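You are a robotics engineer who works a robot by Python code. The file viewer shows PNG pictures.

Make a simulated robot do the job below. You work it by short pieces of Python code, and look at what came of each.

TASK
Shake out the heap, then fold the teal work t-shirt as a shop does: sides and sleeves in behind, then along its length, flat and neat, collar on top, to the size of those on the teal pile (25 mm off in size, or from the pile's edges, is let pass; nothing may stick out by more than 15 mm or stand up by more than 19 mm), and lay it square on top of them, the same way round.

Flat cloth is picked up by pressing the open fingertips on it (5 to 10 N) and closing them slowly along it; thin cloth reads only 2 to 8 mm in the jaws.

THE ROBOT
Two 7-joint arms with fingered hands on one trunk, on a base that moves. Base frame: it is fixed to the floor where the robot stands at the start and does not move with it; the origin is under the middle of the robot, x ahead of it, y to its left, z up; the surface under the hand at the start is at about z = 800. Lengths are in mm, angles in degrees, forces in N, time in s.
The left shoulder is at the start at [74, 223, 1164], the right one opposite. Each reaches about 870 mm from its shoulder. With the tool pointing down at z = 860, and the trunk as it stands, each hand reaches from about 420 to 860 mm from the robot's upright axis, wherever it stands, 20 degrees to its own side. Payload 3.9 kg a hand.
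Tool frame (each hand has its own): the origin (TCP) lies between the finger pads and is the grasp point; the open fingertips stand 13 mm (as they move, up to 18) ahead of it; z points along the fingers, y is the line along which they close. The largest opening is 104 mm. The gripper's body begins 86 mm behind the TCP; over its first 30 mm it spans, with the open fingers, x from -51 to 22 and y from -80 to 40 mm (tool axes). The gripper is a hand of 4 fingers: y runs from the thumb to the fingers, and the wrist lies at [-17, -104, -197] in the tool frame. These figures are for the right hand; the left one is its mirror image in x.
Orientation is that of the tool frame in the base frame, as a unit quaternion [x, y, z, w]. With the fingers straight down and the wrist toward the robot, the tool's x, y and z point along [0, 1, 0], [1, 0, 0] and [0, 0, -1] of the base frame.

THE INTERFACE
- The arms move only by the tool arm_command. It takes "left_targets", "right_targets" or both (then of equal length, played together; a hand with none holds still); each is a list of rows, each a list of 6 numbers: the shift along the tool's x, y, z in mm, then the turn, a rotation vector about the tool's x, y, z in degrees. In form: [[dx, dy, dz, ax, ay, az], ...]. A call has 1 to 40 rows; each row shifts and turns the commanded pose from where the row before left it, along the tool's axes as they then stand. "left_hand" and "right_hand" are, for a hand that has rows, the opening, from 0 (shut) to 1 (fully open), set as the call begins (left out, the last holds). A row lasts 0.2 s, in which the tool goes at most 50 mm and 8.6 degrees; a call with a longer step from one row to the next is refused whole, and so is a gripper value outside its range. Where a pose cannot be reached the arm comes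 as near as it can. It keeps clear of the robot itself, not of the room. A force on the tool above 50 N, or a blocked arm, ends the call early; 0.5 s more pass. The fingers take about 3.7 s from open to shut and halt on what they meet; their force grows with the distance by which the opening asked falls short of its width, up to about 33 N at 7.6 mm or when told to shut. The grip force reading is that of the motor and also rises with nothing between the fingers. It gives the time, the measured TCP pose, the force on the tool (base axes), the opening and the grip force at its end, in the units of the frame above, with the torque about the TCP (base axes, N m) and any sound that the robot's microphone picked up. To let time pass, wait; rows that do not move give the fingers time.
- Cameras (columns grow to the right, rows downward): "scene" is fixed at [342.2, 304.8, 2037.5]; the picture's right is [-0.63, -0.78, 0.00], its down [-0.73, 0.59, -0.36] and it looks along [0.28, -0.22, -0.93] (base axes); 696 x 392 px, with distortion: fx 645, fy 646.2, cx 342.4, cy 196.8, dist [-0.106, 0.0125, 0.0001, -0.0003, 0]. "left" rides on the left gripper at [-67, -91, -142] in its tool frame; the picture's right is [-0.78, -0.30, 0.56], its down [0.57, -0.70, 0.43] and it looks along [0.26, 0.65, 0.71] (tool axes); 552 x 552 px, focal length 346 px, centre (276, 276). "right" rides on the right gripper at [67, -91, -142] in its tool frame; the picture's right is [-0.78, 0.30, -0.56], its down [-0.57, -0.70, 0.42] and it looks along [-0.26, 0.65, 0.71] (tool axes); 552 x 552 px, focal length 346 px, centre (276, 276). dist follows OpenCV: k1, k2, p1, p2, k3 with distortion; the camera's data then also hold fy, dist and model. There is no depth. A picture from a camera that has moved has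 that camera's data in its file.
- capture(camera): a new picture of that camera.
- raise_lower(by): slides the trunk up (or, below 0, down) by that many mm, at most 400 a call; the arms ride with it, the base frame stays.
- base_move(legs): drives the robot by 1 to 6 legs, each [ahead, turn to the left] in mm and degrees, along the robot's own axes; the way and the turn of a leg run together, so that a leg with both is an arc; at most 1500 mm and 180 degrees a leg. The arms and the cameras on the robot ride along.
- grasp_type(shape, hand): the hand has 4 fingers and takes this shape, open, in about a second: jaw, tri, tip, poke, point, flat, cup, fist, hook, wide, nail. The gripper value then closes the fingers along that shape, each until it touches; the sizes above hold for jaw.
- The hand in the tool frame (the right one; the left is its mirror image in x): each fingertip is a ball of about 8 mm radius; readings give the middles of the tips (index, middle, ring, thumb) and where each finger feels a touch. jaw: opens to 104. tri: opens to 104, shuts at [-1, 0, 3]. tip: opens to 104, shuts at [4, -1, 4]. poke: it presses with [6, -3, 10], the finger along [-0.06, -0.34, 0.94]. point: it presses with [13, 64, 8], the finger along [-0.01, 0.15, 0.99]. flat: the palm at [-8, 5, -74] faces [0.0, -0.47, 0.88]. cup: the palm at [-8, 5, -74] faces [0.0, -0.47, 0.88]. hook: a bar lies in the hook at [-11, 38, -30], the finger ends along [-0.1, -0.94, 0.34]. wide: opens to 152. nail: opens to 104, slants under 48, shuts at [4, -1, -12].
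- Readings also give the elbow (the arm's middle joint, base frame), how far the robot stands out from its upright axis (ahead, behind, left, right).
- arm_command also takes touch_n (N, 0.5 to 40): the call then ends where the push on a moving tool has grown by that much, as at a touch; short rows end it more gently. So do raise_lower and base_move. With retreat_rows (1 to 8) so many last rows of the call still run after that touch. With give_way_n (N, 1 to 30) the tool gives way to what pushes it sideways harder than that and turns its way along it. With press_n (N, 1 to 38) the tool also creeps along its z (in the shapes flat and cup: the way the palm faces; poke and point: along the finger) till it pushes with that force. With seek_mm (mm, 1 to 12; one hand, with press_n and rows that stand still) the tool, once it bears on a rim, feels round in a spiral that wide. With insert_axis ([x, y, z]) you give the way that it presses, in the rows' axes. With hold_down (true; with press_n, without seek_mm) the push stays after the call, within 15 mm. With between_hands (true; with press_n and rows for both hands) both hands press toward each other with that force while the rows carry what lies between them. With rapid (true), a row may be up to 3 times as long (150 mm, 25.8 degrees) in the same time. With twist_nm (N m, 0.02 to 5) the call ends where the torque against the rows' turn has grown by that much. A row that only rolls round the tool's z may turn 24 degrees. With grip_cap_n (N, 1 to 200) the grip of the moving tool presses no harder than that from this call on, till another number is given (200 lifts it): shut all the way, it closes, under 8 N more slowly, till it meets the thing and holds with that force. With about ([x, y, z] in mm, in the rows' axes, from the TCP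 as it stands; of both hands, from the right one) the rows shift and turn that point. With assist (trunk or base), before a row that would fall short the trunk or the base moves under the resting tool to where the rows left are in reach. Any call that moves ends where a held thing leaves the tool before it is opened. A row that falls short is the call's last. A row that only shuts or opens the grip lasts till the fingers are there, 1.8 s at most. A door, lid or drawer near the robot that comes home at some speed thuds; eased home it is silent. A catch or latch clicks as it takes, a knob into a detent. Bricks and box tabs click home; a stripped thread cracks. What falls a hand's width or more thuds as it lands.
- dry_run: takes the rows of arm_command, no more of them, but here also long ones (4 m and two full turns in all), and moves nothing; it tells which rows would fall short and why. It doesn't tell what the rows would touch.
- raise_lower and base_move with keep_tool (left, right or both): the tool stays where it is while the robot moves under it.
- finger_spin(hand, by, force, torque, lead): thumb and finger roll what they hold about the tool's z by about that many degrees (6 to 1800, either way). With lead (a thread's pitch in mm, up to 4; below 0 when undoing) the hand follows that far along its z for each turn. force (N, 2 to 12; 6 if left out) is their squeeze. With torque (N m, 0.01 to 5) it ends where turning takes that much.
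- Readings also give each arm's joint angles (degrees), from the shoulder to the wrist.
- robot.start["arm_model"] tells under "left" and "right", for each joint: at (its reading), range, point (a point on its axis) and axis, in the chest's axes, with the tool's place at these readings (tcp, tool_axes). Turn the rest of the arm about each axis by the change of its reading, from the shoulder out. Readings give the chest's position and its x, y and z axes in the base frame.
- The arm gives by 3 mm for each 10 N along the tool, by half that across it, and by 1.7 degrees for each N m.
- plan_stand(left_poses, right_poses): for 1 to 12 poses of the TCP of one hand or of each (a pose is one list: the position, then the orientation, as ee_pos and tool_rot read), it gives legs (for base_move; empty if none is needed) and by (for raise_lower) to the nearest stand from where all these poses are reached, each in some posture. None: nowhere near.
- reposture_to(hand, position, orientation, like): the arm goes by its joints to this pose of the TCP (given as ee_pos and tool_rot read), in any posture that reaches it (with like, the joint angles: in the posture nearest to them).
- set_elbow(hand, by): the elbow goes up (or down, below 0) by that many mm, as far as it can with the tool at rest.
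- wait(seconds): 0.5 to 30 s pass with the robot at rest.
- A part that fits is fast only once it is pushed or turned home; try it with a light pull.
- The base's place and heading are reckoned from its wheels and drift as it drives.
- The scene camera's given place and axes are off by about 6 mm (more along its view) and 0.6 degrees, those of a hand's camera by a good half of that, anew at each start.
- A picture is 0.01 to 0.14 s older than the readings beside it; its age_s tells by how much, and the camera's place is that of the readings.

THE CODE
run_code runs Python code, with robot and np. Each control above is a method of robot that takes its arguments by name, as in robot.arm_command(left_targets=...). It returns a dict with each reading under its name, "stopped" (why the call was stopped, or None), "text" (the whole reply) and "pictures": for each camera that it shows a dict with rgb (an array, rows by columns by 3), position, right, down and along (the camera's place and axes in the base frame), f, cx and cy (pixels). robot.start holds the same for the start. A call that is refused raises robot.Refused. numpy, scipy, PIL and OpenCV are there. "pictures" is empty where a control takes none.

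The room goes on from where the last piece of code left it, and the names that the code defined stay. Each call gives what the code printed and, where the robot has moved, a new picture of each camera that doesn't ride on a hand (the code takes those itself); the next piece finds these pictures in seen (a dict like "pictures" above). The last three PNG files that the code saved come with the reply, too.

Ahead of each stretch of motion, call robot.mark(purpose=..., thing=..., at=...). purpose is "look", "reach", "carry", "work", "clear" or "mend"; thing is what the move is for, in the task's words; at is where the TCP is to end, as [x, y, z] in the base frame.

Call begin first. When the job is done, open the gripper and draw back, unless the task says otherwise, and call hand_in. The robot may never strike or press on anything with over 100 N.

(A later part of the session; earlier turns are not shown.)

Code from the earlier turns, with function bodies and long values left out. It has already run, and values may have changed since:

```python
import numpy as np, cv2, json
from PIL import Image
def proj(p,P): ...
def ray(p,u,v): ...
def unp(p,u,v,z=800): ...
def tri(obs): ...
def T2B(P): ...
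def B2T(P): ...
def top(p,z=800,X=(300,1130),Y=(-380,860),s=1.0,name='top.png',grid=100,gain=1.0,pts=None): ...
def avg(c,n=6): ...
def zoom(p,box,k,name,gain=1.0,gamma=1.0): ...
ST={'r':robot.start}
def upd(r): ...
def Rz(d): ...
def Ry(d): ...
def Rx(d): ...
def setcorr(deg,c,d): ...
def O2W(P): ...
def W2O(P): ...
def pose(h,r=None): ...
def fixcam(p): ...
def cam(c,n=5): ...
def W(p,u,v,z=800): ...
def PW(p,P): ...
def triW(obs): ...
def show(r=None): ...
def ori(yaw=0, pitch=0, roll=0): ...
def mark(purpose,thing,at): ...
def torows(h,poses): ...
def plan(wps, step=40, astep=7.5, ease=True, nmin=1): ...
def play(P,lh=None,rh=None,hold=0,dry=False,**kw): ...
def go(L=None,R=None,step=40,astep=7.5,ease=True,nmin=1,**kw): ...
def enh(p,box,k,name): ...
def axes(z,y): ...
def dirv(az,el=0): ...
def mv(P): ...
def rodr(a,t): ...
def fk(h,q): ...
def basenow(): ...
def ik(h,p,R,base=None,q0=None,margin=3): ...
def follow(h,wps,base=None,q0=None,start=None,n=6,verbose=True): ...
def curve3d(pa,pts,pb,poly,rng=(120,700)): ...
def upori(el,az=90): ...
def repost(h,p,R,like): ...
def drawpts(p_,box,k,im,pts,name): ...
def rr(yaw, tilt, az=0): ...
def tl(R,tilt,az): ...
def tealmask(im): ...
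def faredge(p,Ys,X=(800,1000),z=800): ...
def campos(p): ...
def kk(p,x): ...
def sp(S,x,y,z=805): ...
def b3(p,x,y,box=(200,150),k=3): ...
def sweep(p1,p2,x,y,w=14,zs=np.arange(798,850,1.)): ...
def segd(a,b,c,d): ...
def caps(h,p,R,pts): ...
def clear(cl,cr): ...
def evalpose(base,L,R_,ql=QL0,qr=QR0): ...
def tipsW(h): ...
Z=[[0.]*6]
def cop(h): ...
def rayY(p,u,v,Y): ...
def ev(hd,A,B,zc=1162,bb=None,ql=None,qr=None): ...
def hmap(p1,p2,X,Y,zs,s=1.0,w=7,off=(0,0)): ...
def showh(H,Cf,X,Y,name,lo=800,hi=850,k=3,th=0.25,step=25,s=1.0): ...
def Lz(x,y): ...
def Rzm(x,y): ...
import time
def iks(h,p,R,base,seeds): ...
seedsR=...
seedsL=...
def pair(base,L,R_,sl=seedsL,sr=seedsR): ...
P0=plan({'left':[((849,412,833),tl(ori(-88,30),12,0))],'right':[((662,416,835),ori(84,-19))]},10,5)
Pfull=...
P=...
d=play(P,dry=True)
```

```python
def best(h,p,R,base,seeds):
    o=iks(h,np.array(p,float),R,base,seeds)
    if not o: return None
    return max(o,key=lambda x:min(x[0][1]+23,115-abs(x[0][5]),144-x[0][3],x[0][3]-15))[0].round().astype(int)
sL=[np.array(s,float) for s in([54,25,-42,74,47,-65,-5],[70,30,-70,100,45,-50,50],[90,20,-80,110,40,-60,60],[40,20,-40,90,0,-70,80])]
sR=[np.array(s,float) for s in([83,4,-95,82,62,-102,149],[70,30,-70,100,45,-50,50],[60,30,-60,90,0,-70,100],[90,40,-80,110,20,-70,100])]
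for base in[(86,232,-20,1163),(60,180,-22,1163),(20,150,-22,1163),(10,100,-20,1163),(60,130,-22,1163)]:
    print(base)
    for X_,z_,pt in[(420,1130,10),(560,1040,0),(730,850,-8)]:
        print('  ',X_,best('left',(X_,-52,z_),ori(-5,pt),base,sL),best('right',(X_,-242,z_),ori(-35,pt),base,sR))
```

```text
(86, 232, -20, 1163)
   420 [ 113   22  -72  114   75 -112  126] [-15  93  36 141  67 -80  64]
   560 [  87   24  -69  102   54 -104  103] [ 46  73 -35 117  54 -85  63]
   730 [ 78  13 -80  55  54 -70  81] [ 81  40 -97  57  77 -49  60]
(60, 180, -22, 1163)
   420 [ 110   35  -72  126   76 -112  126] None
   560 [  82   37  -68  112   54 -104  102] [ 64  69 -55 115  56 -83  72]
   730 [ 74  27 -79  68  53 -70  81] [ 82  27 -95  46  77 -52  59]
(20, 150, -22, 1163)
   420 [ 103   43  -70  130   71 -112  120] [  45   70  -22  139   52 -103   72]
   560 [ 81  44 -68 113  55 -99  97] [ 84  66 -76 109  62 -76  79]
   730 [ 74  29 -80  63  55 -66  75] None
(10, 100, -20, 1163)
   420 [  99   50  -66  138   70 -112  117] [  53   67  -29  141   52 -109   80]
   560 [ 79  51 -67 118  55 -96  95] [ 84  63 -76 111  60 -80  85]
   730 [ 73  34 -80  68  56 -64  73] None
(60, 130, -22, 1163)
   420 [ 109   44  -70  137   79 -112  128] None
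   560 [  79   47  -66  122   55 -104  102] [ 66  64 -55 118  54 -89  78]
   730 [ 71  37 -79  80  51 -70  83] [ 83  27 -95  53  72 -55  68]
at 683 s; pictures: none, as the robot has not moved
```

```python
def marg(h,p,R,base,seeds):
    m=-99
    for q0 in seeds:
        q,e,pts=ik(h,np.array(p,float),R,base,q0)
        if e<2: m=max(m,min(q[1]+16,115-abs(q[5]),144-q[3],(q[3]-20)*.5))
    return m
res=[];t0=time.time()
for bx in(20,55,90):
  for by in(130,190,250):
    for hd in(-16,-24,-32):
      for zc in(1163,1240):
        base=(bx,by,hd,zc)
        ms=[marg('left',(432,-52,1120),ori(-15,0),base,[[100,35,-72,120,70,-100,115]]),marg('right',(432,-242,1120),ori(-30,0),base,[[40,75,-25,130,55,-95,72]]),
            marg('left',(735,-52,850),ori(-5,-3),base,[[74,27,-79,68,53,-70,81]]),marg('right',(735,-242,850),ori(-35,0),base,[[82,27,-95,46,77,-52,59]])]
        res.append((min(ms),base,np.round(ms)))
res.sort(key=lambda x:-x[0])
for x in res[:14]: print(x)
print(time.time()-t0)
```

```text
(np.float64(10.836317179630129), (55, 190, -24, 1163), array([11., 12., 25., 14.]))
(np.float64(10.511019082422592), (90, 250, -16, 1163), array([14., 11., 11., 25.]))
(np.float64(10.173834108268508), (90, 250, -24, 1163), array([10., 14., 21., 19.]))
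(np.float64(9.939244893469862), (90, 250, -24, 1240), array([14., 10., 15., 11.]))
(np.float64(7.73312078914239), (55, 190, -16, 1163), array([14.,  8., 17., 22.]))
(np.float64(7.655061270486623), (20, 190, -16, 1163), array([17., 13.,  8., 13.]))
(np.float64(7.454276987092271), (20, 130, -16, 1163), array([16.,  7., 20., 17.]))
(np.float64(6.6105193477968385), (55, 130, -24, 1163), array([ 7.,  7., 32., 18.]))
(np.float64(6.27752306225824), (90, 190, -24, 1163), array([ 8.,  6., 29., 23.]))
(np.float64(6.017348723339563), (90, 250, -32, 1163), array([ 7., 18., 28.,  6.]))
(np.float64(5.05334975390992), (55, 250, -24, 1163), array([13., 19., 15.,  5.]))
(np.float64(4.9794274353180725), (90, 190, -32, 1163), array([ 5., 11., 35., 14.]))
(np.float64(3.8537197190016172), (55, 190, -16, 1240), array([18.,  4., 10., 17.]))
(np.float64(3.7361229264390943), (20, 130, -16, 1240), array([13.,  4., 14.,  8.]))
1.06007719039917
at 683 s; pictures: none, as the robot has not moved
```

```python
mark('reach','teal work t-shirt shoulders',(659,457,818))
r=upd(robot.base_move(legs=[[0,17]],keep_tool='left'));r=upd(robot.wait(seconds=0.5));show()
RLp=tl(ori(-88,1),9,0);RRp=tl(ori(-48,2),5,42)
P=plan({'left':[((825,475,925),tl(ori(-72,3),6,0)),((848,455,885),RLp)],'right':[((672,425,925),ori(0,4)),((657,460,885),RRp)]},40,8)
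d=play(P,dry=True)
```

```text
t 686.3 stopped None
left [774.9 487.6 939.5] z [ 0.07 -0.08 -0.99] y [ 0.64 -0.77  0.11] F [-0.   0.3 -0.6] w 44.9 gf 0.1 q [32, 55, -25, 110, 69, -64, -4]
right [692.6 390.8 944.8] z [ 0.06  0.08 -0.99] y [0.62 0.78 0.1 ] F [-0.2 -0.3  0.5] w 45.4 gf 0.1 q [76, 50, -79, 116, 58, -44, 38]
base [155.3 359.4] -4.6 chest z 1164.8
every row is in reach
left fingertips at the last pose, as now bent (base frame): [[957.0, 104.0, 880.0], [976.0, 97.0, 883.0], [995.0, 90.0, 890.0], [986.0, 159.0, 881.0]]
right fingertips at the last pose, as now bent (base frame): [[819.0, 178.0, 883.0], [800.0, 170.0, 881.0], [780.0, 162.0, 883.0], [788.0, 232.0, 881.0]]
at 686 s; pictures: scene
```

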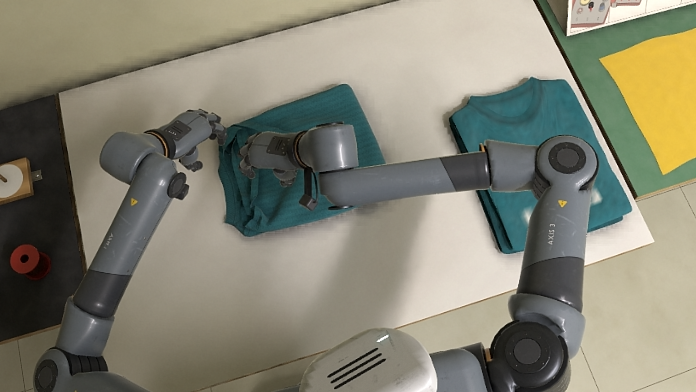

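```python
play(P,lh=0.38,rh=0.38,hold=1);show()
L134=cam('left');R134=cam('right');S=cam('scene')
tp=list(tipsW('left'))+list(tipsW('right'));print(np.array(tp).round())
a=top(L134,z=815,X=(760,920),Y=(380,540),s=4.2,grid=25,name=None,gain=1.5,pts=tp)
b_=top(R134,z=815,X=(590,750),Y=(380,540),s=4.2,grid=25,name=None,gain=1.5,pts=tp)
Image.fromarray(np.hstack([a,b_])).save('top.png')
Image.fromarray(np.hstack([enh(L134,(0,0,552,552),1.3,'l.png'),enh(R134,(0,0,552,552),1.3,'l.png')])).save('l.png')
```

```text
t 689.9 stopped None
left [847.8 454.8 885.1] z [ 0.16 -0.02 -0.99] y [ 0.03 -1.    0.02] F [-0.2  0.5 -0.6] w 38.6 gf 0.0 q [52, 39, -34, 73, 85, -73, -59]
right [657.5 459.9 884.7] z [ 0.09  0.03 -1.  ] y [ 0.67 -0.74  0.04] F [-0.3 -0.2  0.7] w 38.9 gf 0.1 q [76, 6, -82, 90, 46, -111, 141]
base [155.3 359.4] -4.6 chest z 1164.5
[[841. 426. 881.]
 [861. 428. 884.]
 [880. 428. 891.]
 [849. 483. 882.]
 [683. 446. 882.]
 [669. 431. 881.]
 [652. 418. 882.]
 [639. 481. 881.]]
at 690 s; pictures: scene, top.png, l.png
```

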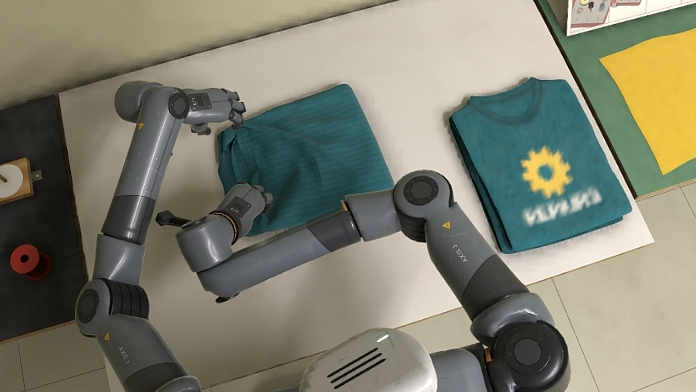

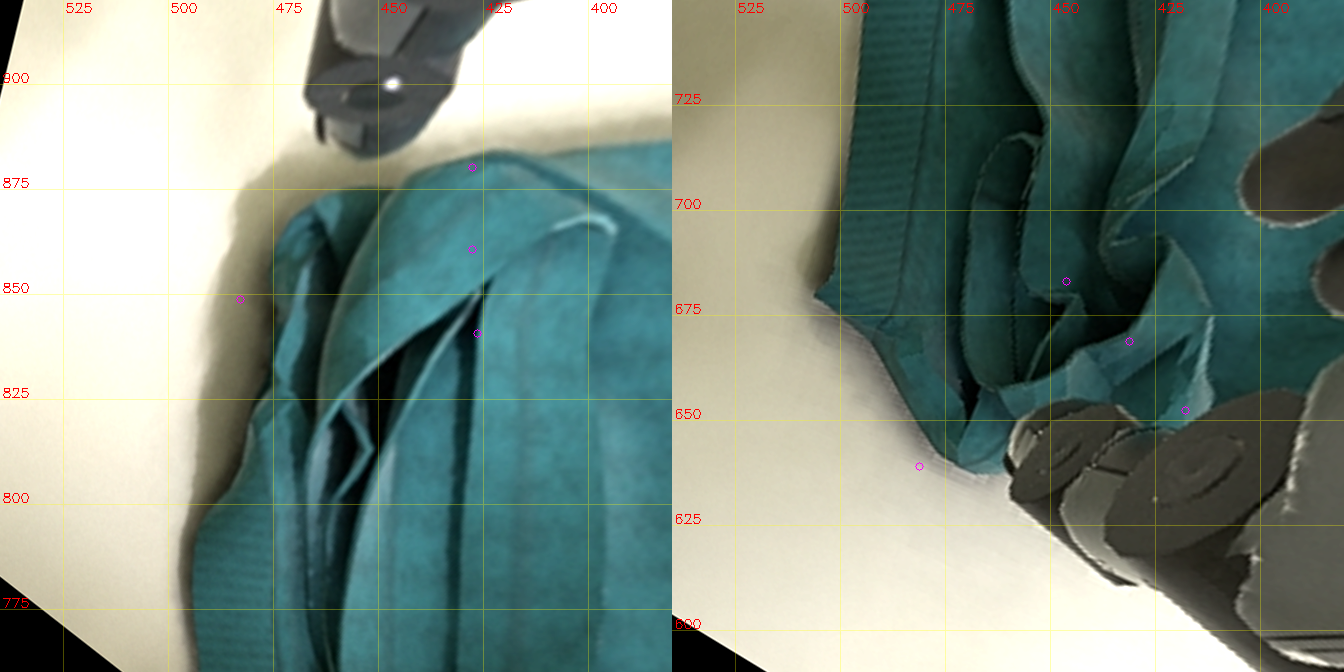

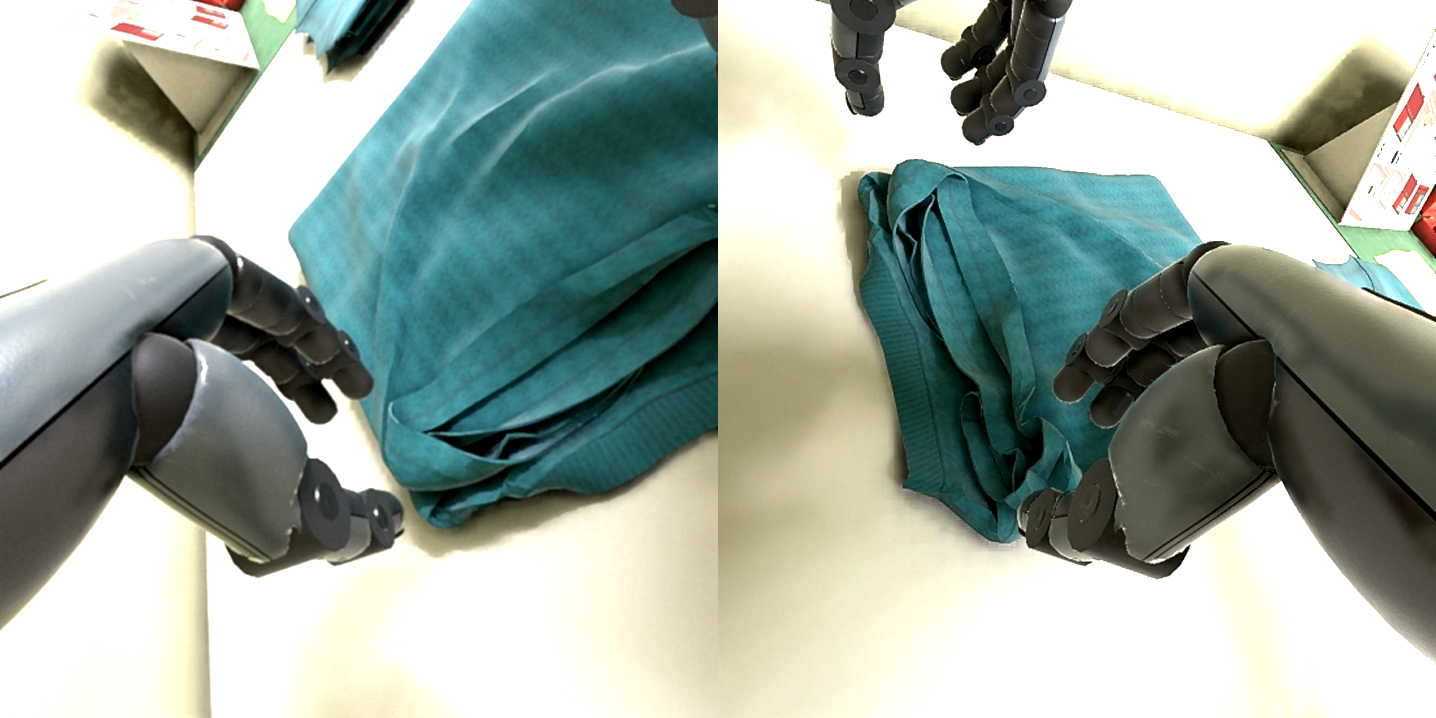

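```python
RLp=tl(ori(-88,4),8,0);RRp=tl(ori(-48,5),5,42)
P=plan({'left':[((846,447,855),RLp),((846,446,822),RLp)],'right':[((662,452,855),RRp),((663,451,824),RRp)]},20,7)
d=play(P,dry=True)
if 'every row' in d['text']:
    play(P,hold=2);show()
    r=ST['r'];T0={h:(B2T(r[h+'_wrist_force']),B2T(r[h+'_wrist_torque'])) for h in('left','right')}
    r=upd(robot.arm_command(left_targets=Z*8,right_targets=Z*8,press_n=8));show()
    cop('left');cop('right');print(tipsW('left').round(),tipsW('right').round())
    L135=cam('left');R135=cam('right')
    Image.fromarray(np.hstack([enh(L135,(130,200,400,470),2.6,'l.png'),enh(R135,(150,200,420,470),2.6,'l.png')])).save('l.png')
```

```text
every row is in reach
left fingertips at the last pose, as now bent (base frame): [[953.0, 98.0, 819.0], [972.0, 92.0, 822.0], [991.0, 86.0, 828.0], [980.0, 148.0, 817.0]]
right fingertips at the last pose, as now bent (base frame): [[819.0, 170.0, 823.0], [801.0, 162.0, 821.0], [781.0, 155.0, 823.0], [791.0, 218.0, 819.0]]
t 691.4 stopped None
left [845.9 445.7 822.4] z [ 0.14 -0.07 -0.99] y [ 0.02 -1.    0.07] F [0.1 0.4 0.1] w 38.6 gf 0.1 q [49, 34, -35, 65, 86, -69, -67]
right [663.  451.4 824.3] z [ 0.12 -0.01 -0.99] y [ 0.66 -0.75  0.09] F [-0.3 -0.1  1. ] w 38.9 gf 0.0 q [76, 4, -92, 85, 45, -105, 144]
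base [155.3 359.4] -4.6 chest z 1164.8
t 693.6 stopped None
left [846.7 444.8 815.7] z [ 0.14 -0.07 -0.99] y [ 0.02 -1.    0.08] F [-0.6  1.5  6.7] w 39.3 gf 0.0 q [50, 33, -35, 63, 86, -68, -68]
right [663.1 451.6 818.5] z [ 0.13 -0.01 -0.99] y [ 0.66 -0.75  0.09] F [-0.1 -0.5  6.5] w 39.7 gf 0.1 q [75, 3, -92, 84, 44, -104, 144]
base [155.3 359.4] -4.6 chest z 1164.8
left F [-0.7  1.1  6.6] T [-213.   24.  -30.] cop tool [-5. 32.  2.]
right F [ 0.1 -0.4  5.5] T [-102.  -40.   20.] cop tool [-7. 19.  1.]
[[840. 417. 813.]
 [859. 418. 816.]
 [879. 418. 822.]
 [847. 473. 811.]] [[689. 437. 818.]
 [673. 424. 816.]
 [658. 410. 818.]
 [645. 473. 813.]]
at 696 s; pictures: scene, l.png
```

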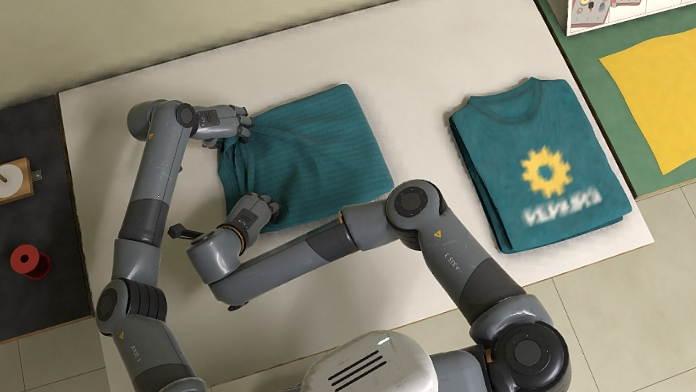

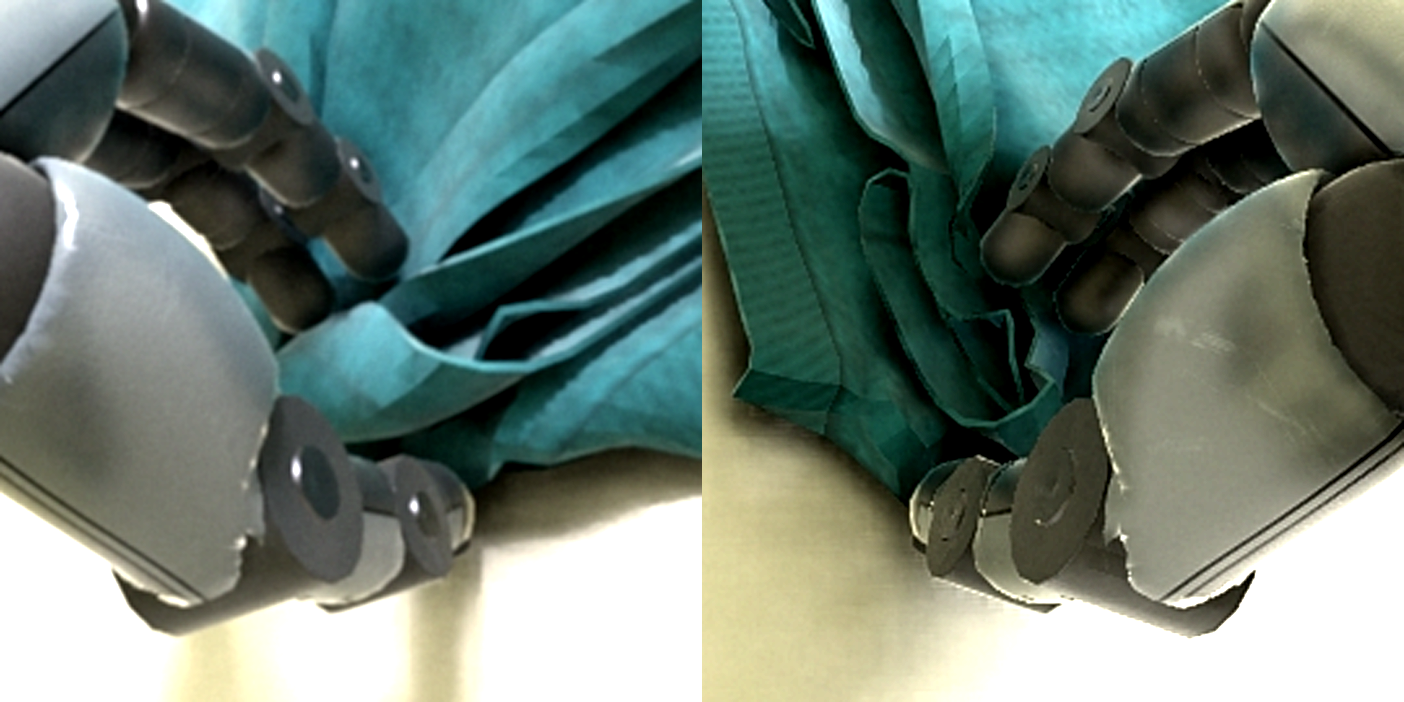

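```python
r=upd(robot.arm_command(left_targets=[[0,-0.3,0,-1.6,0,0]]*4+Z*3,right_targets=[[0,-0.3,0,-1.3,0,0]]*4+Z*3,press_n=8));show()
cop('left');cop('right');print(tipsW('left').round(1),tipsW('right').round(1))
print({k:r[k] for k in r if 'touch' in k})
L135=cam('left');R135=cam('right')
Image.fromarray(np.hstack([enh(L135,(130,200,400,470),2.6,'l.png'),enh(R135,(150,200,420,470),2.6,'l.png')])).save('l.png')
```

```text
t 700.4 stopped None
left [846.6 446.2 814.2] z [ 0.14 -0.18 -0.97] y [ 0.01 -0.98  0.18] F [0.4 0.7 7.1] w 40.7 gf 0.1 q [48, 32, -31, 60, 91, -69, -75]
right [662.1 452.5 816.9] z [ 0.19 -0.07 -0.98] y [ 0.65 -0.74  0.17] F [-0.1  0.2  7.9] w 39.7 gf 0.1 q [76, 0, -95, 81, 43, -106, 146]
base [155.3 359.4] -4.6 chest z 1164.7
left F [0.3 0.3 7. ] T [ 93. -17.   0.] cop tool [  3. -13.  -2.]
right F [0.2 0.3 6.9] T [-20.  78.   0.] cop tool [-10.  -5.  -2.]
[[839.6 417.7 813.2]
 [858.4 418.7 816.9]
 [878.6 419.6 823.6]
 [846.  475.1 807.3]] [[687.2 439.3 819. ]
 [672.8 424.  817.5]
 [656.5 410.5 818.2]
 [645.  473.9 808.9]]
{'left_touch': [None, None, None, [-3.6, -32.3, 13.1]], 'right_touch': [None, None, None, [1.7, -32.6, 12.8]]}
at 702 s; pictures: scene, l.png
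```

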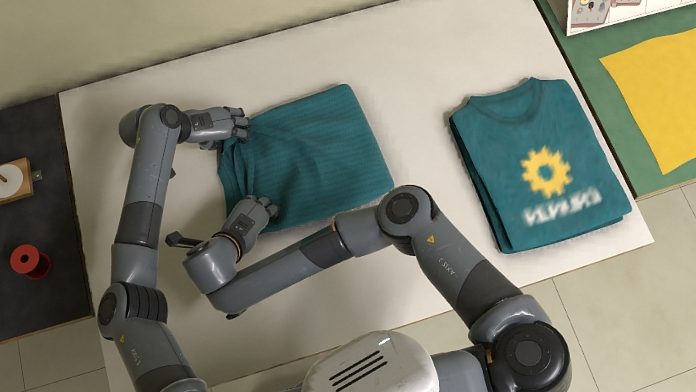

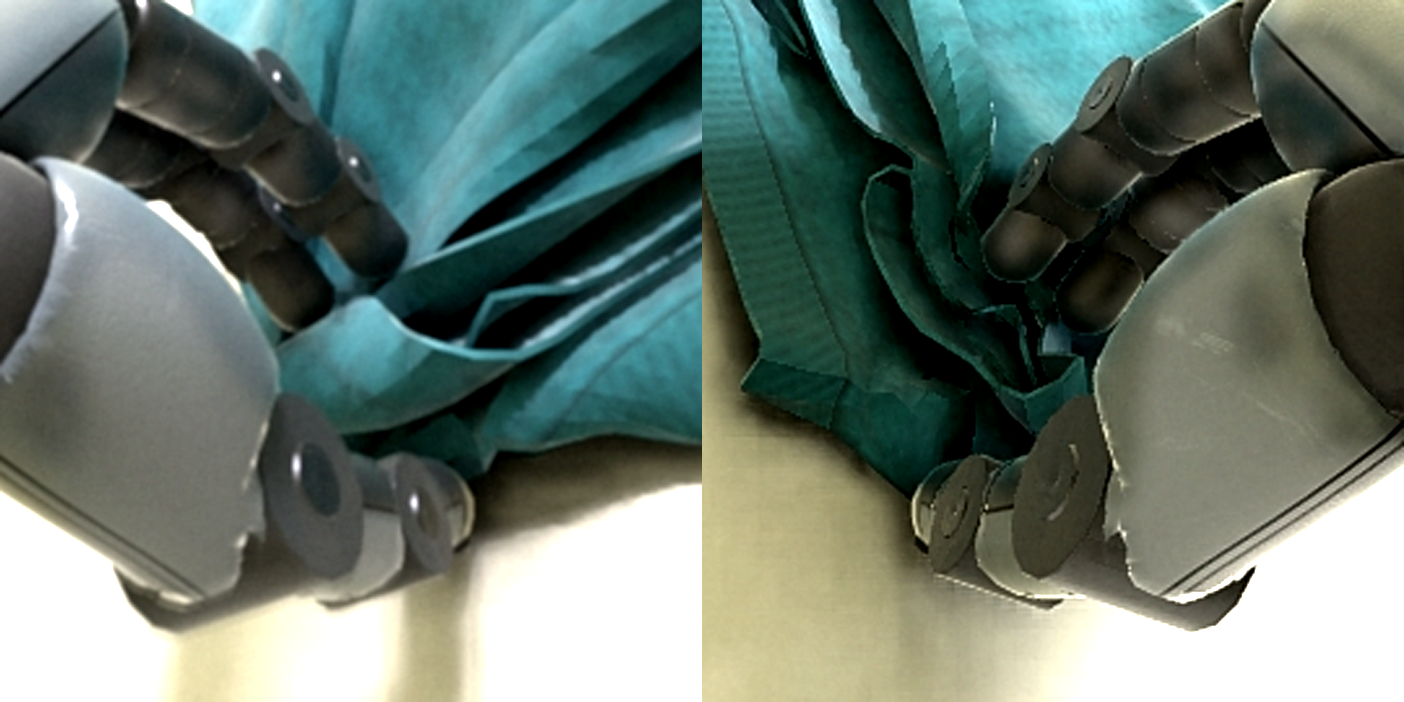

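```python
mark('work','teal work t-shirt shoulders',(846,440,814))
r=upd(robot.arm_command(left_targets=[[0,0.7,0,-0.6,0,0]]*8+Z*4,right_targets=[[0,0.7,0,-0.5,0,0]]*8+Z*4,left_hand=0,right_hand=0,press_n=8));show()
print(r['left_fingertips'],r['right_fingertips'])
pl,Rl=pose('left');pr,Rr=pose('right')
go(L=[(pl+[0,-4,45],None)],R=[(pr+[0,-4,45],None)],step=15,hold=1);show()
print(ST['r']['left_fingertips'],ST['r']['right_fingertips'])
L136=cam('left');R136=cam('right')
Image.fromarray(np.hstack([enh(L136,(0,0,552,552),1.3,'l.png'),enh(R136,(0,0,552,552),1.3,'l.png')])).save('l.png')
```

```text
t 704.6 stopped None
left [846.4 438.4 816. ] z [ 0.15 -0.27 -0.95] y [-0.01 -0.96  0.27] F [-2.1 -0.5  9. ] w 2.9 gf 32.5 q [48, 31, -28, 57, 95, -69, -79]
right [666.8 447.2 816.5] z [ 0.23 -0.13 -0.96] y [ 0.63 -0.73  0.25] F [ 1.2 -1.6  7.8] w 5.9 gf 33.1 q [76, -1, -97, 79, 42, -108, 146]
base [155.3 359.4] -4.6 chest z 1164.8
[[-8.8, 9.0, 4.5], [10.7, 10.7, 3.5], [30.3, 4.1, 1.4], [0.6, -10.2, 0.6]] [[7.7, 15.1, 4.3], [-11.6, 20.9, 2.5], [-31.4, 12.3, 1.0], [-1.6, -3.6, 2.3]]
t 707.1 stopped None
left [848.1 436.  854.1] z [ 0.14 -0.26 -0.95] y [-0.   -0.96  0.26] F [-0.2  0.  -1. ] w 0.0 gf 14.4 q [48, 34, -27, 64, 94, -71, -73]
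right [667.5 444.5 857.2] z [ 0.23 -0.12 -0.97] y [ 0.63 -0.73  0.24] F [-0.2 -0.3  0.2] w 5.7 gf 32.9 q [78, 2, -92, 85, 42, -113, 144]
base [155.3 359.4] -4.6 chest z 1164.9
[[-7.0, 7.4, 4.4], [10.8, 8.8, 4.5], [28.8, 1.8, 0.0], [-0.1, -10.9, 3.2]] [[7.7, 15.1, 4.3], [-11.7, 20.0, 2.7], [-29.9, 10.4, -0.2], [-1.6, -3.6, 2.3]]
at 709 s; pictures: scene, l.png
```

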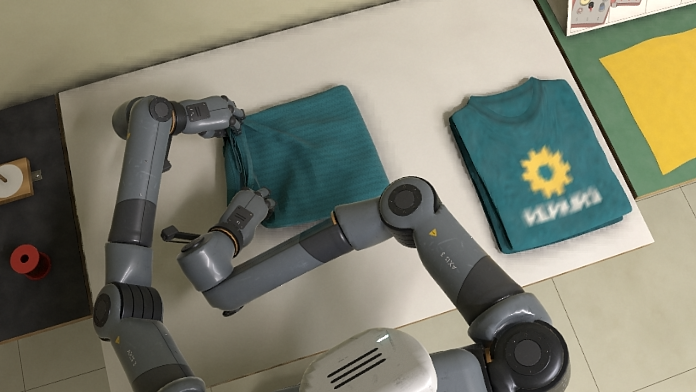

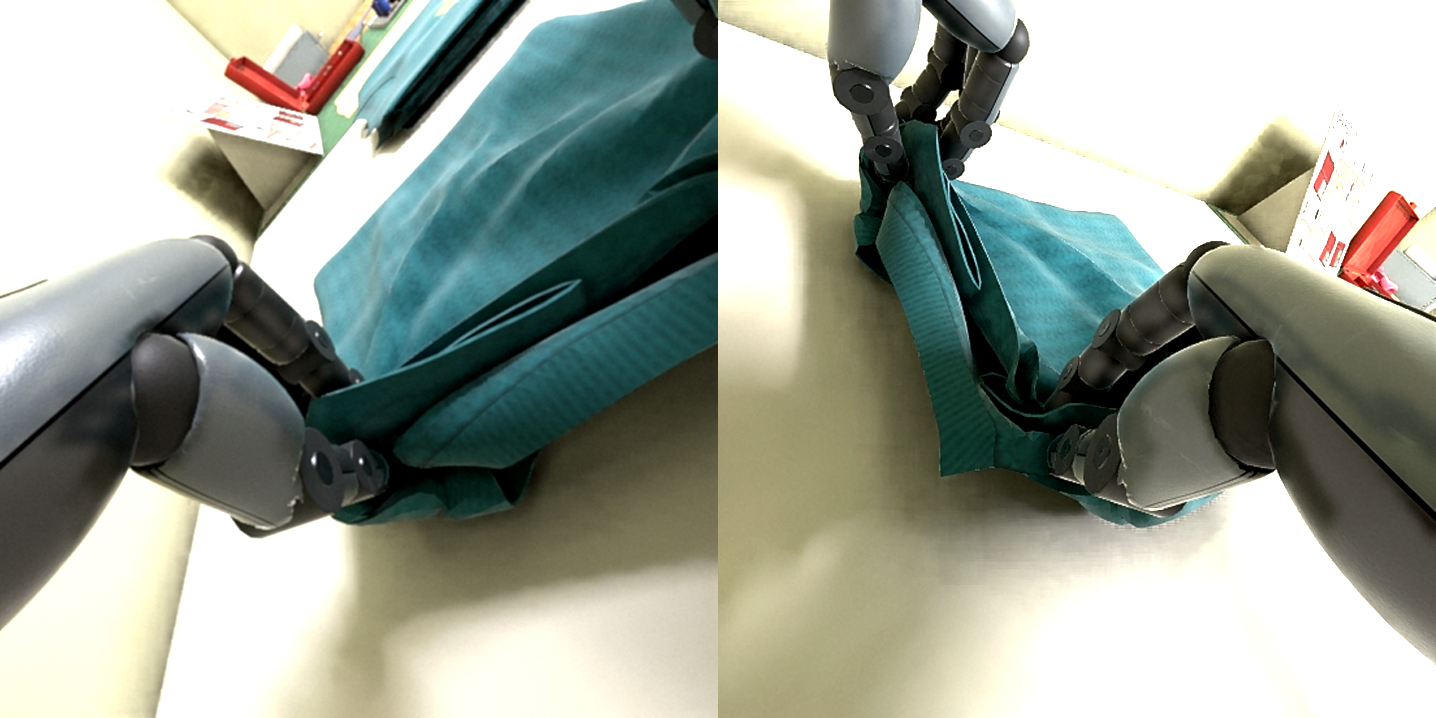

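```python
r=upd(robot.wait(seconds=0.5));show();print(r['left_fingertips'],r['left_touch'],r['right_touch'])
L137=cam('left');R137=cam('right')
enh(L137,(200,220,500,450),3.6,'l.png');enh(R137,(70,40,270,270),4.2,'r.png')
```

```text
t 709.1 stopped None
left [848.1 436.  854. ] z [ 0.14 -0.26 -0.95] y [-0.   -0.96  0.26] F [-0.2  0.  -0.9] w 0.0 gf 15.0 q [48, 34, -27, 64, 94, -71, -73]
right [667.4 444.6 857. ] z [ 0.23 -0.12 -0.97] y [ 0.63 -0.73  0.24] F [-0.3 -0.4  0.1] w 5.7 gf 32.6 q [78, 2, -92, 85, 42, -113, 144]
base [155.3 359.4] -4.6 chest z 1164.9
Traceback (most recent call last):
  File "code256", line 1, in <module>
    r=upd(robot.wait(seconds=0.5));show();print(r['left_fingertips'],r['left_touch'],r['right_touch'])
                                                                     ~^^^^^^^^^^^^^^
KeyError: 'left_touch'
at 709 s; pictures: scene
```

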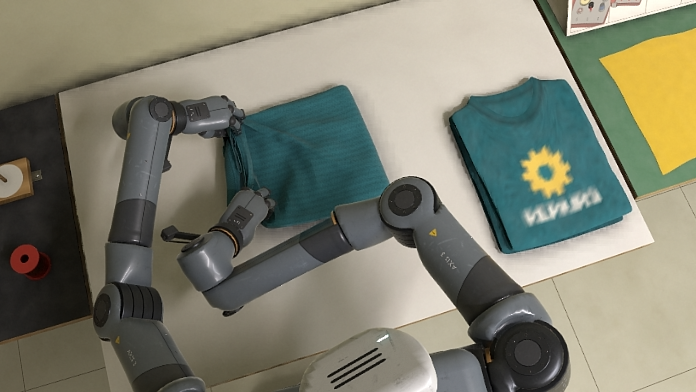

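```python
L137=cam('left');R137=cam('right')
def enh2(p,box,k,name,g=0.6):
    im=cv2.resize(p['rgb'][box[1]:box[3],box[0]:box[2]],None,fx=k,fy=k,interpolation=cv2.INTER_CUBIC).astype(float)
    m=(im[...,1]-im[...,0])>8
    hi=np.percentile(im[...,1][m],99.5)
    out=(np.clip(im/hi,0,1)**g*255).astype(np.uint8);Image.fromarray(out).save(name);return out
enh2(L137,(200,220,500,450),3.6,'l.png');enh2(R137,(70,40,270,270),4.2,'r.png')
print(ST['r']['left_fingertips'],tipsW('left').round())
```

```text
[[-7.0, 7.4, 4.4], [10.8, 8.8, 4.5], [28.8, 1.8, 0.0], [-0.1, -10.9, 3.2]] [[842. 427. 851.]
 [859. 427. 854.]
 [877. 435. 858.]
 [848. 446. 848.]]
at 709 s; pictures: l.png, r.png
```

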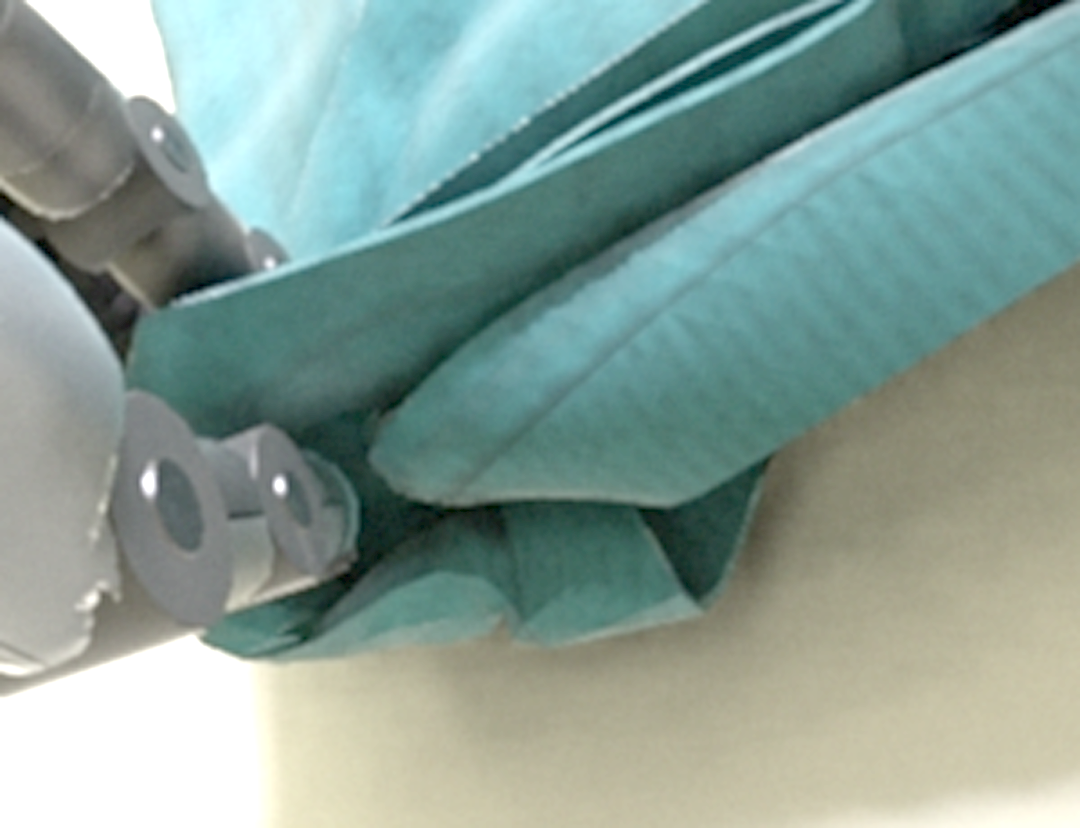

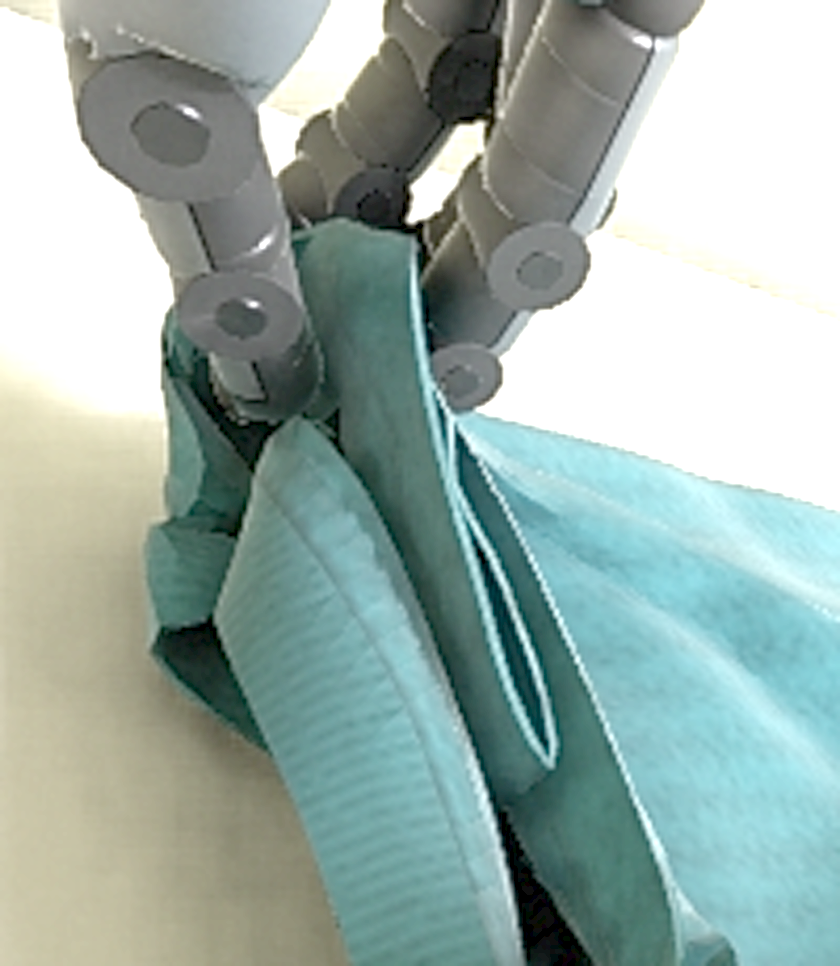

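```python
def two(c,phi,z,hs=91.5):
    d=np.array([np.cos(np.radians(phi)),np.sin(np.radians(phi))])*hs
    return (c[0]+d[0],c[1]+d[1],z),(c[0]-d[0],c[1]-d[1],z+3)
W_=[((755,400),-2,945,tl(ori(-86,14),12,0),tl(ori(-42,6),6,42)),
    ((745,325),0,1050,tl(ori(-82,14),18,0),tl(ori(-34,3),8,42)),
    ((720,240),8,1130,tl(ori(-72,14),20,0),tl(ori(-28,2),8,42))]
Lw=[(two(c,f,z)[0],a) for c,f,z,a,b_ in W_];Rw=[(two(c,f,z)[1],b_) for c,f,z,a,b_ in W_]
P=plan({'left':Lw,'right':Rw},25,6)
d=play(P,dry=True)
if 'every row' in d['text']:
    mark('carry','teal work t-shirt',Lw[-1][0])
    play(P,hold=2);show();print(ST['r']['left_fingertips'],ST['r']['right_fingertips'])
    L138=cam('left');R138=cam('right')
    Image.fromarray(np.hstack([enh2(L138,(0,0,552,552),1.3,'l.png'),enh2(R138,(0,0,552,552),1.3,'l.png')])).save('l.png')
```

```text
every row is in reach
left fingertips at the last pose, as now bent (base frame): [[863.0, -55.0, 1126.0], [880.0, -56.0, 1132.0], [897.0, -48.0, 1140.0], [872.0, -37.0, 1124.0]]
right fingertips at the last pose, as now bent (base frame): [[706.0, -12.0, 1130.0], [694.0, -28.0, 1130.0], [673.0, -32.0, 1131.0], [687.0, -4.0, 1131.0]]
t 713.0 stopped None
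left [ 811.1  253.4 1130.1] z [ 0.4  -0.23 -0.89] y [ 0.2  -0.92  0.33] F [-0.3 -0.2 -1.3] w 0.0 gf 14.4 q [64, 33, -34, 97, 64, -62, -14]
right [ 628.6  227.2 1132.6] z [ 0.13  0.07 -0.99] y [ 0.87 -0.48  0.08] F [ 0.1 -0.3 -0.1] w 5.5 gf 33.0 q [97, 73, -68, 141, 74, -96, 113]
base [155.3 359.4] -4.6 chest z 1164.9
[[-7.0, 7.4, 4.4], [10.8, 8.8, 4.5], [28.8, 1.8, 0.0], [0.7, -10.7, 2.8]] [[8.3, 14.1, 5.8], [-11.7, 20.0, 2.7], [-29.7, 7.9, -1.3], [-0.8, -2.0, 2.2]]
at 715 s; pictures: scene, l.png
```

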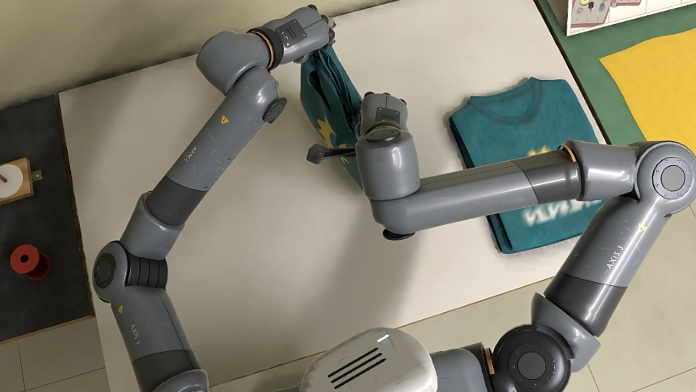

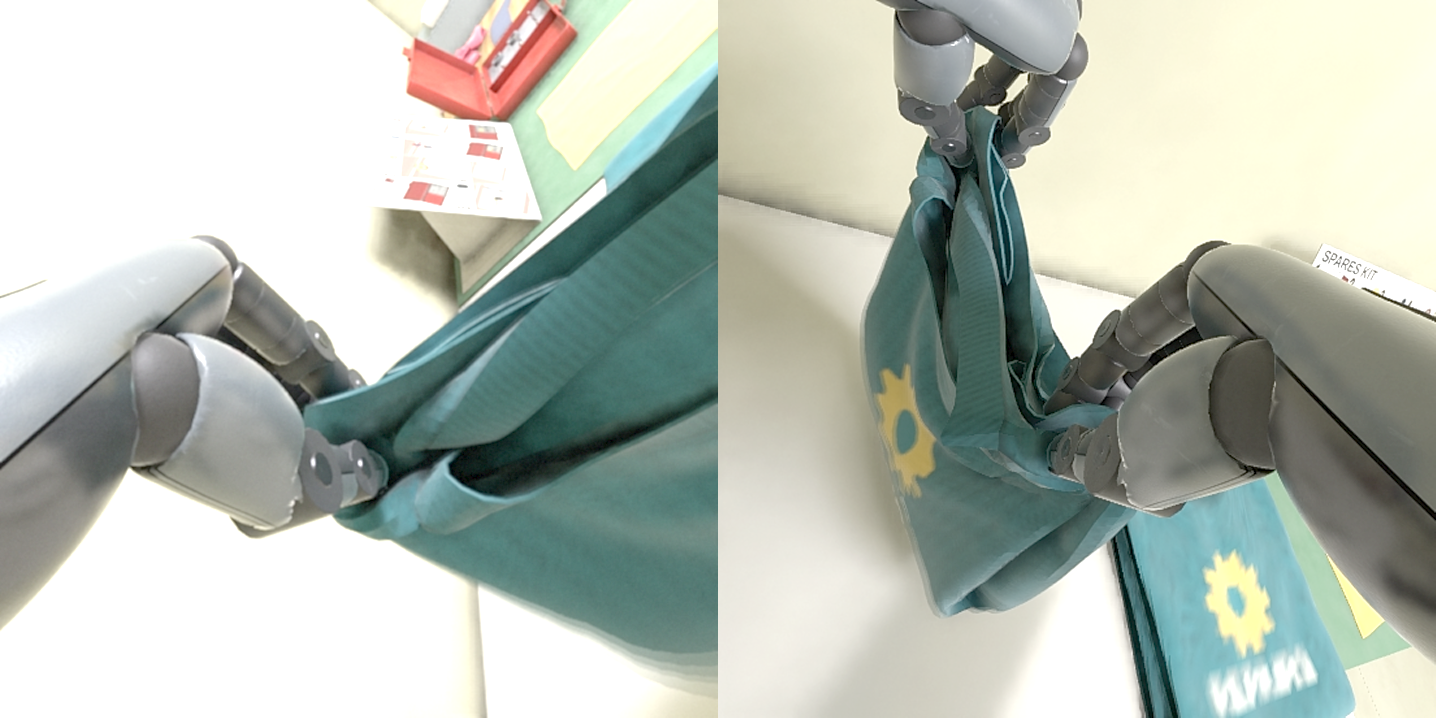

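```python
W_=[((700,195),40,1165,tl(ori(-52,12),14,10),tl(ori(-25,3),6,42)),
    ((670,150),75,1172,tl(ori(-22,9),6,10),tl(ori(-21,4),3,42)),
    ((640,110),106,1172,ori(4,6),ori(-17,6))]
Lw=[(two(c,f,z)[0],a) for c,f,z,a,b_ in W_];Rw=[(two(c,f,z)[1],b_) for c,f,z,a,b_ in W_]
P=plan({'left':Lw,'right':Rw},22,5.5)
sp=[np.linalg.norm(a[0]-b_[0]) for a,b_ in zip(P['left'],P['right'])];print(np.round(sp))
d=play(P,dry=True)
```

```text
[183. 181. 181. 181. 183. 184. 184. 183. 183. 183. 183. 183. 183. 183.
 183. 183. 183.]
every row is in reach
left fingertips at the last pose, as now bent (base frame): [[673.0, -37.0, 1168.0], [679.0, -20.0, 1169.0], [676.0, 0.0, 1173.0], [657.0, -23.0, 1169.0]]
right fingertips at the last pose, as now bent (base frame): [[667.0, -213.0, 1172.0], [660.0, -232.0, 1175.0], [639.0, -239.0, 1177.0], [649.0, -210.0, 1173.0]]
at 715 s; pictures: scene
```

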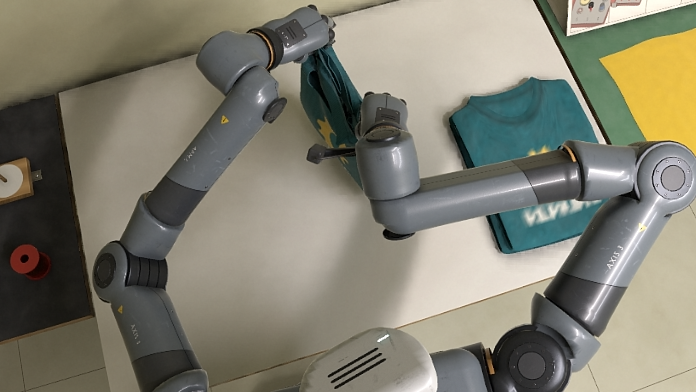

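```python
mark('carry','teal work t-shirt',Lw[-1][0])
play(P,hold=1);show();print(ST['r']['left_fingertips'],ST['r']['right_fingertips'])
L139=cam('left');R139=cam('right')
Image.fromarray(np.hstack([enh2(L139,(0,0,552,552),1.3,'l.png'),enh2(R139,(0,0,552,552),1.3,'l.png')])).save('l.png')
# where would the base legs end?
def simlegs(b,legs):
    x,y,h=b[:3]
    for a,t in legs:
        for i in range(50):
            hh=np.radians(h+t*(i+.5)/50);x+=a/50*np.cos(hh);y+=a/50*np.sin(hh)
        h+=t;print(round(x),round(y),round(h,1))
    return x,y,h
simlegs(basenow(),[[-175,0],[0,-52],[110,0],[68,36]])
```

```text
t 719.4 stopped None
left [ 616.7  198.9 1172.3] z [ 0.11  0.01 -0.99] y [0.99 0.06 0.11] F [ 0.7 -1.5 -1.5] w 0.0 gf 15.0 q [98, 25, -59, 110, 62, -115, 102]
right [ 665.    22.2 1174.7] z [ 0.1  -0.03 -0.99] y [ 0.95 -0.29  0.11] F [-0.8  1.1  0.2] w 5.5 gf 32.8 q [86, 104, -63, 131, 79, -74, 65]
base [155.3 359.4] -4.6 chest z 1165.2
[[-7.1, 5.9, 4.7], [10.8, 8.8, 4.5], [29.4, 0.8, 0.4], [4.2, -12.5, 3.2]] [[8.3, 14.1, 5.8], [-11.7, 20.0, 2.7], [-29.7, 7.9, -1.3], [-0.8, -2.0, 2.2]]
-19 373 -4.6
-19 373 -56.6
41 282 -56.6
94 240 -20.6
at 720 s; pictures: scene, l.png
```

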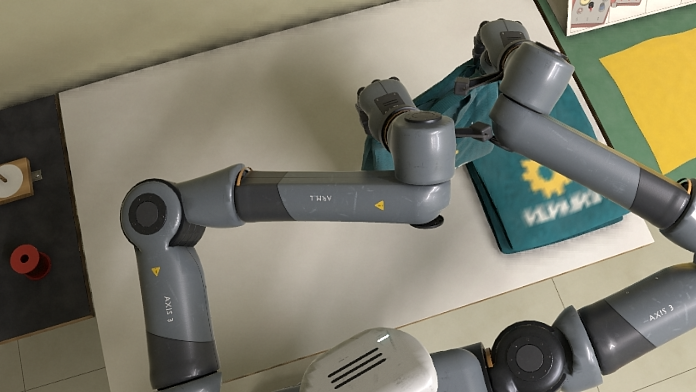

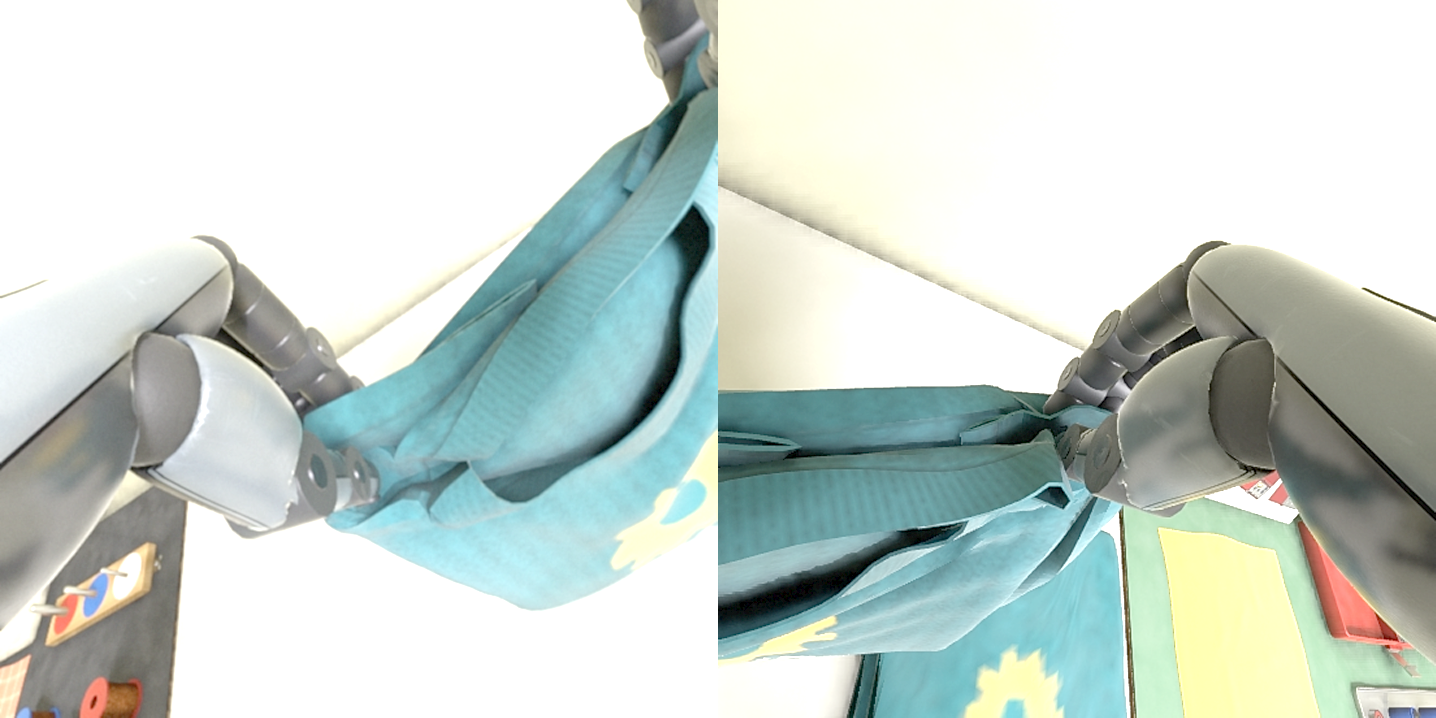

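```python
legs=[[-186,0],[0,-54],[128,0],[52,38]]
simlegs(basenow(),legs)
mark('carry','teal work t-shirt',(470,-58,1172))
pl,Rl=pose('left');pr,Rr=pose('right');u=(pl-pr)/np.linalg.norm(pl-pr)
go(L=[(pl-3*u,None)],R=[(pr+3*u,None)],nmin=1,ease=False)
r=upd(robot.base_move(legs=legs));r=upd(robot.wait(seconds=0.5));show();print(r['left_fingertips'],r['right_fingertips'])
L140=cam('left');R140=cam('right');S=cam('scene')
Image.fromarray(np.hstack([enh2(L140,(0,0,552,552),1.3,'l.png'),enh2(R140,(0,0,552,552),1.3,'l.png')])).save('l.png')
top(R140,z=830,X=(380,850),Y=(-380,80),s=2,grid=50,name='top.png',gain=1.2)
```

```text
-30 374 -4.6
-30 374 -58.6
37 265 -58.6
76 233 -20.6
STOP stopped in row 1 (left hand): the arm was blocked (arm near the other arm); the commanded pose is now the measured one
t 728.6 stopped None
left [ 483.2  -46.1 1172.3] z [ 0.1  -0.02 -0.99] y [ 0.97 -0.21  0.11] F [ 0.3 -1.2 -1.3] w 0.0 gf 14.2 q [98, 25, -59, 110, 62, -115, 101]
right [ 481.9 -228.9 1175.3] z [ 0.09 -0.05 -0.99] y [ 0.84 -0.53  0.11] F [-0.2  0.9  0.2] w 5.0 gf 32.8 q [86, 104, -63, 131, 79, -75, 65]
base [ 77.4 233.3] -20.2 chest z 1165.0
[[-7.0, 4.7, 5.1], [10.8, 8.2, 4.6], [29.4, 0.8, 0.4], [2.8, -13.7, 3.9]] [[8.1, 8.7, 2.9], [-11.4, 22.4, 2.8], [-29.7, 7.9, -1.3], [-5.8, 1.6, -0.3]]
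at 730 s; pictures: scene, l.png, top.png
```

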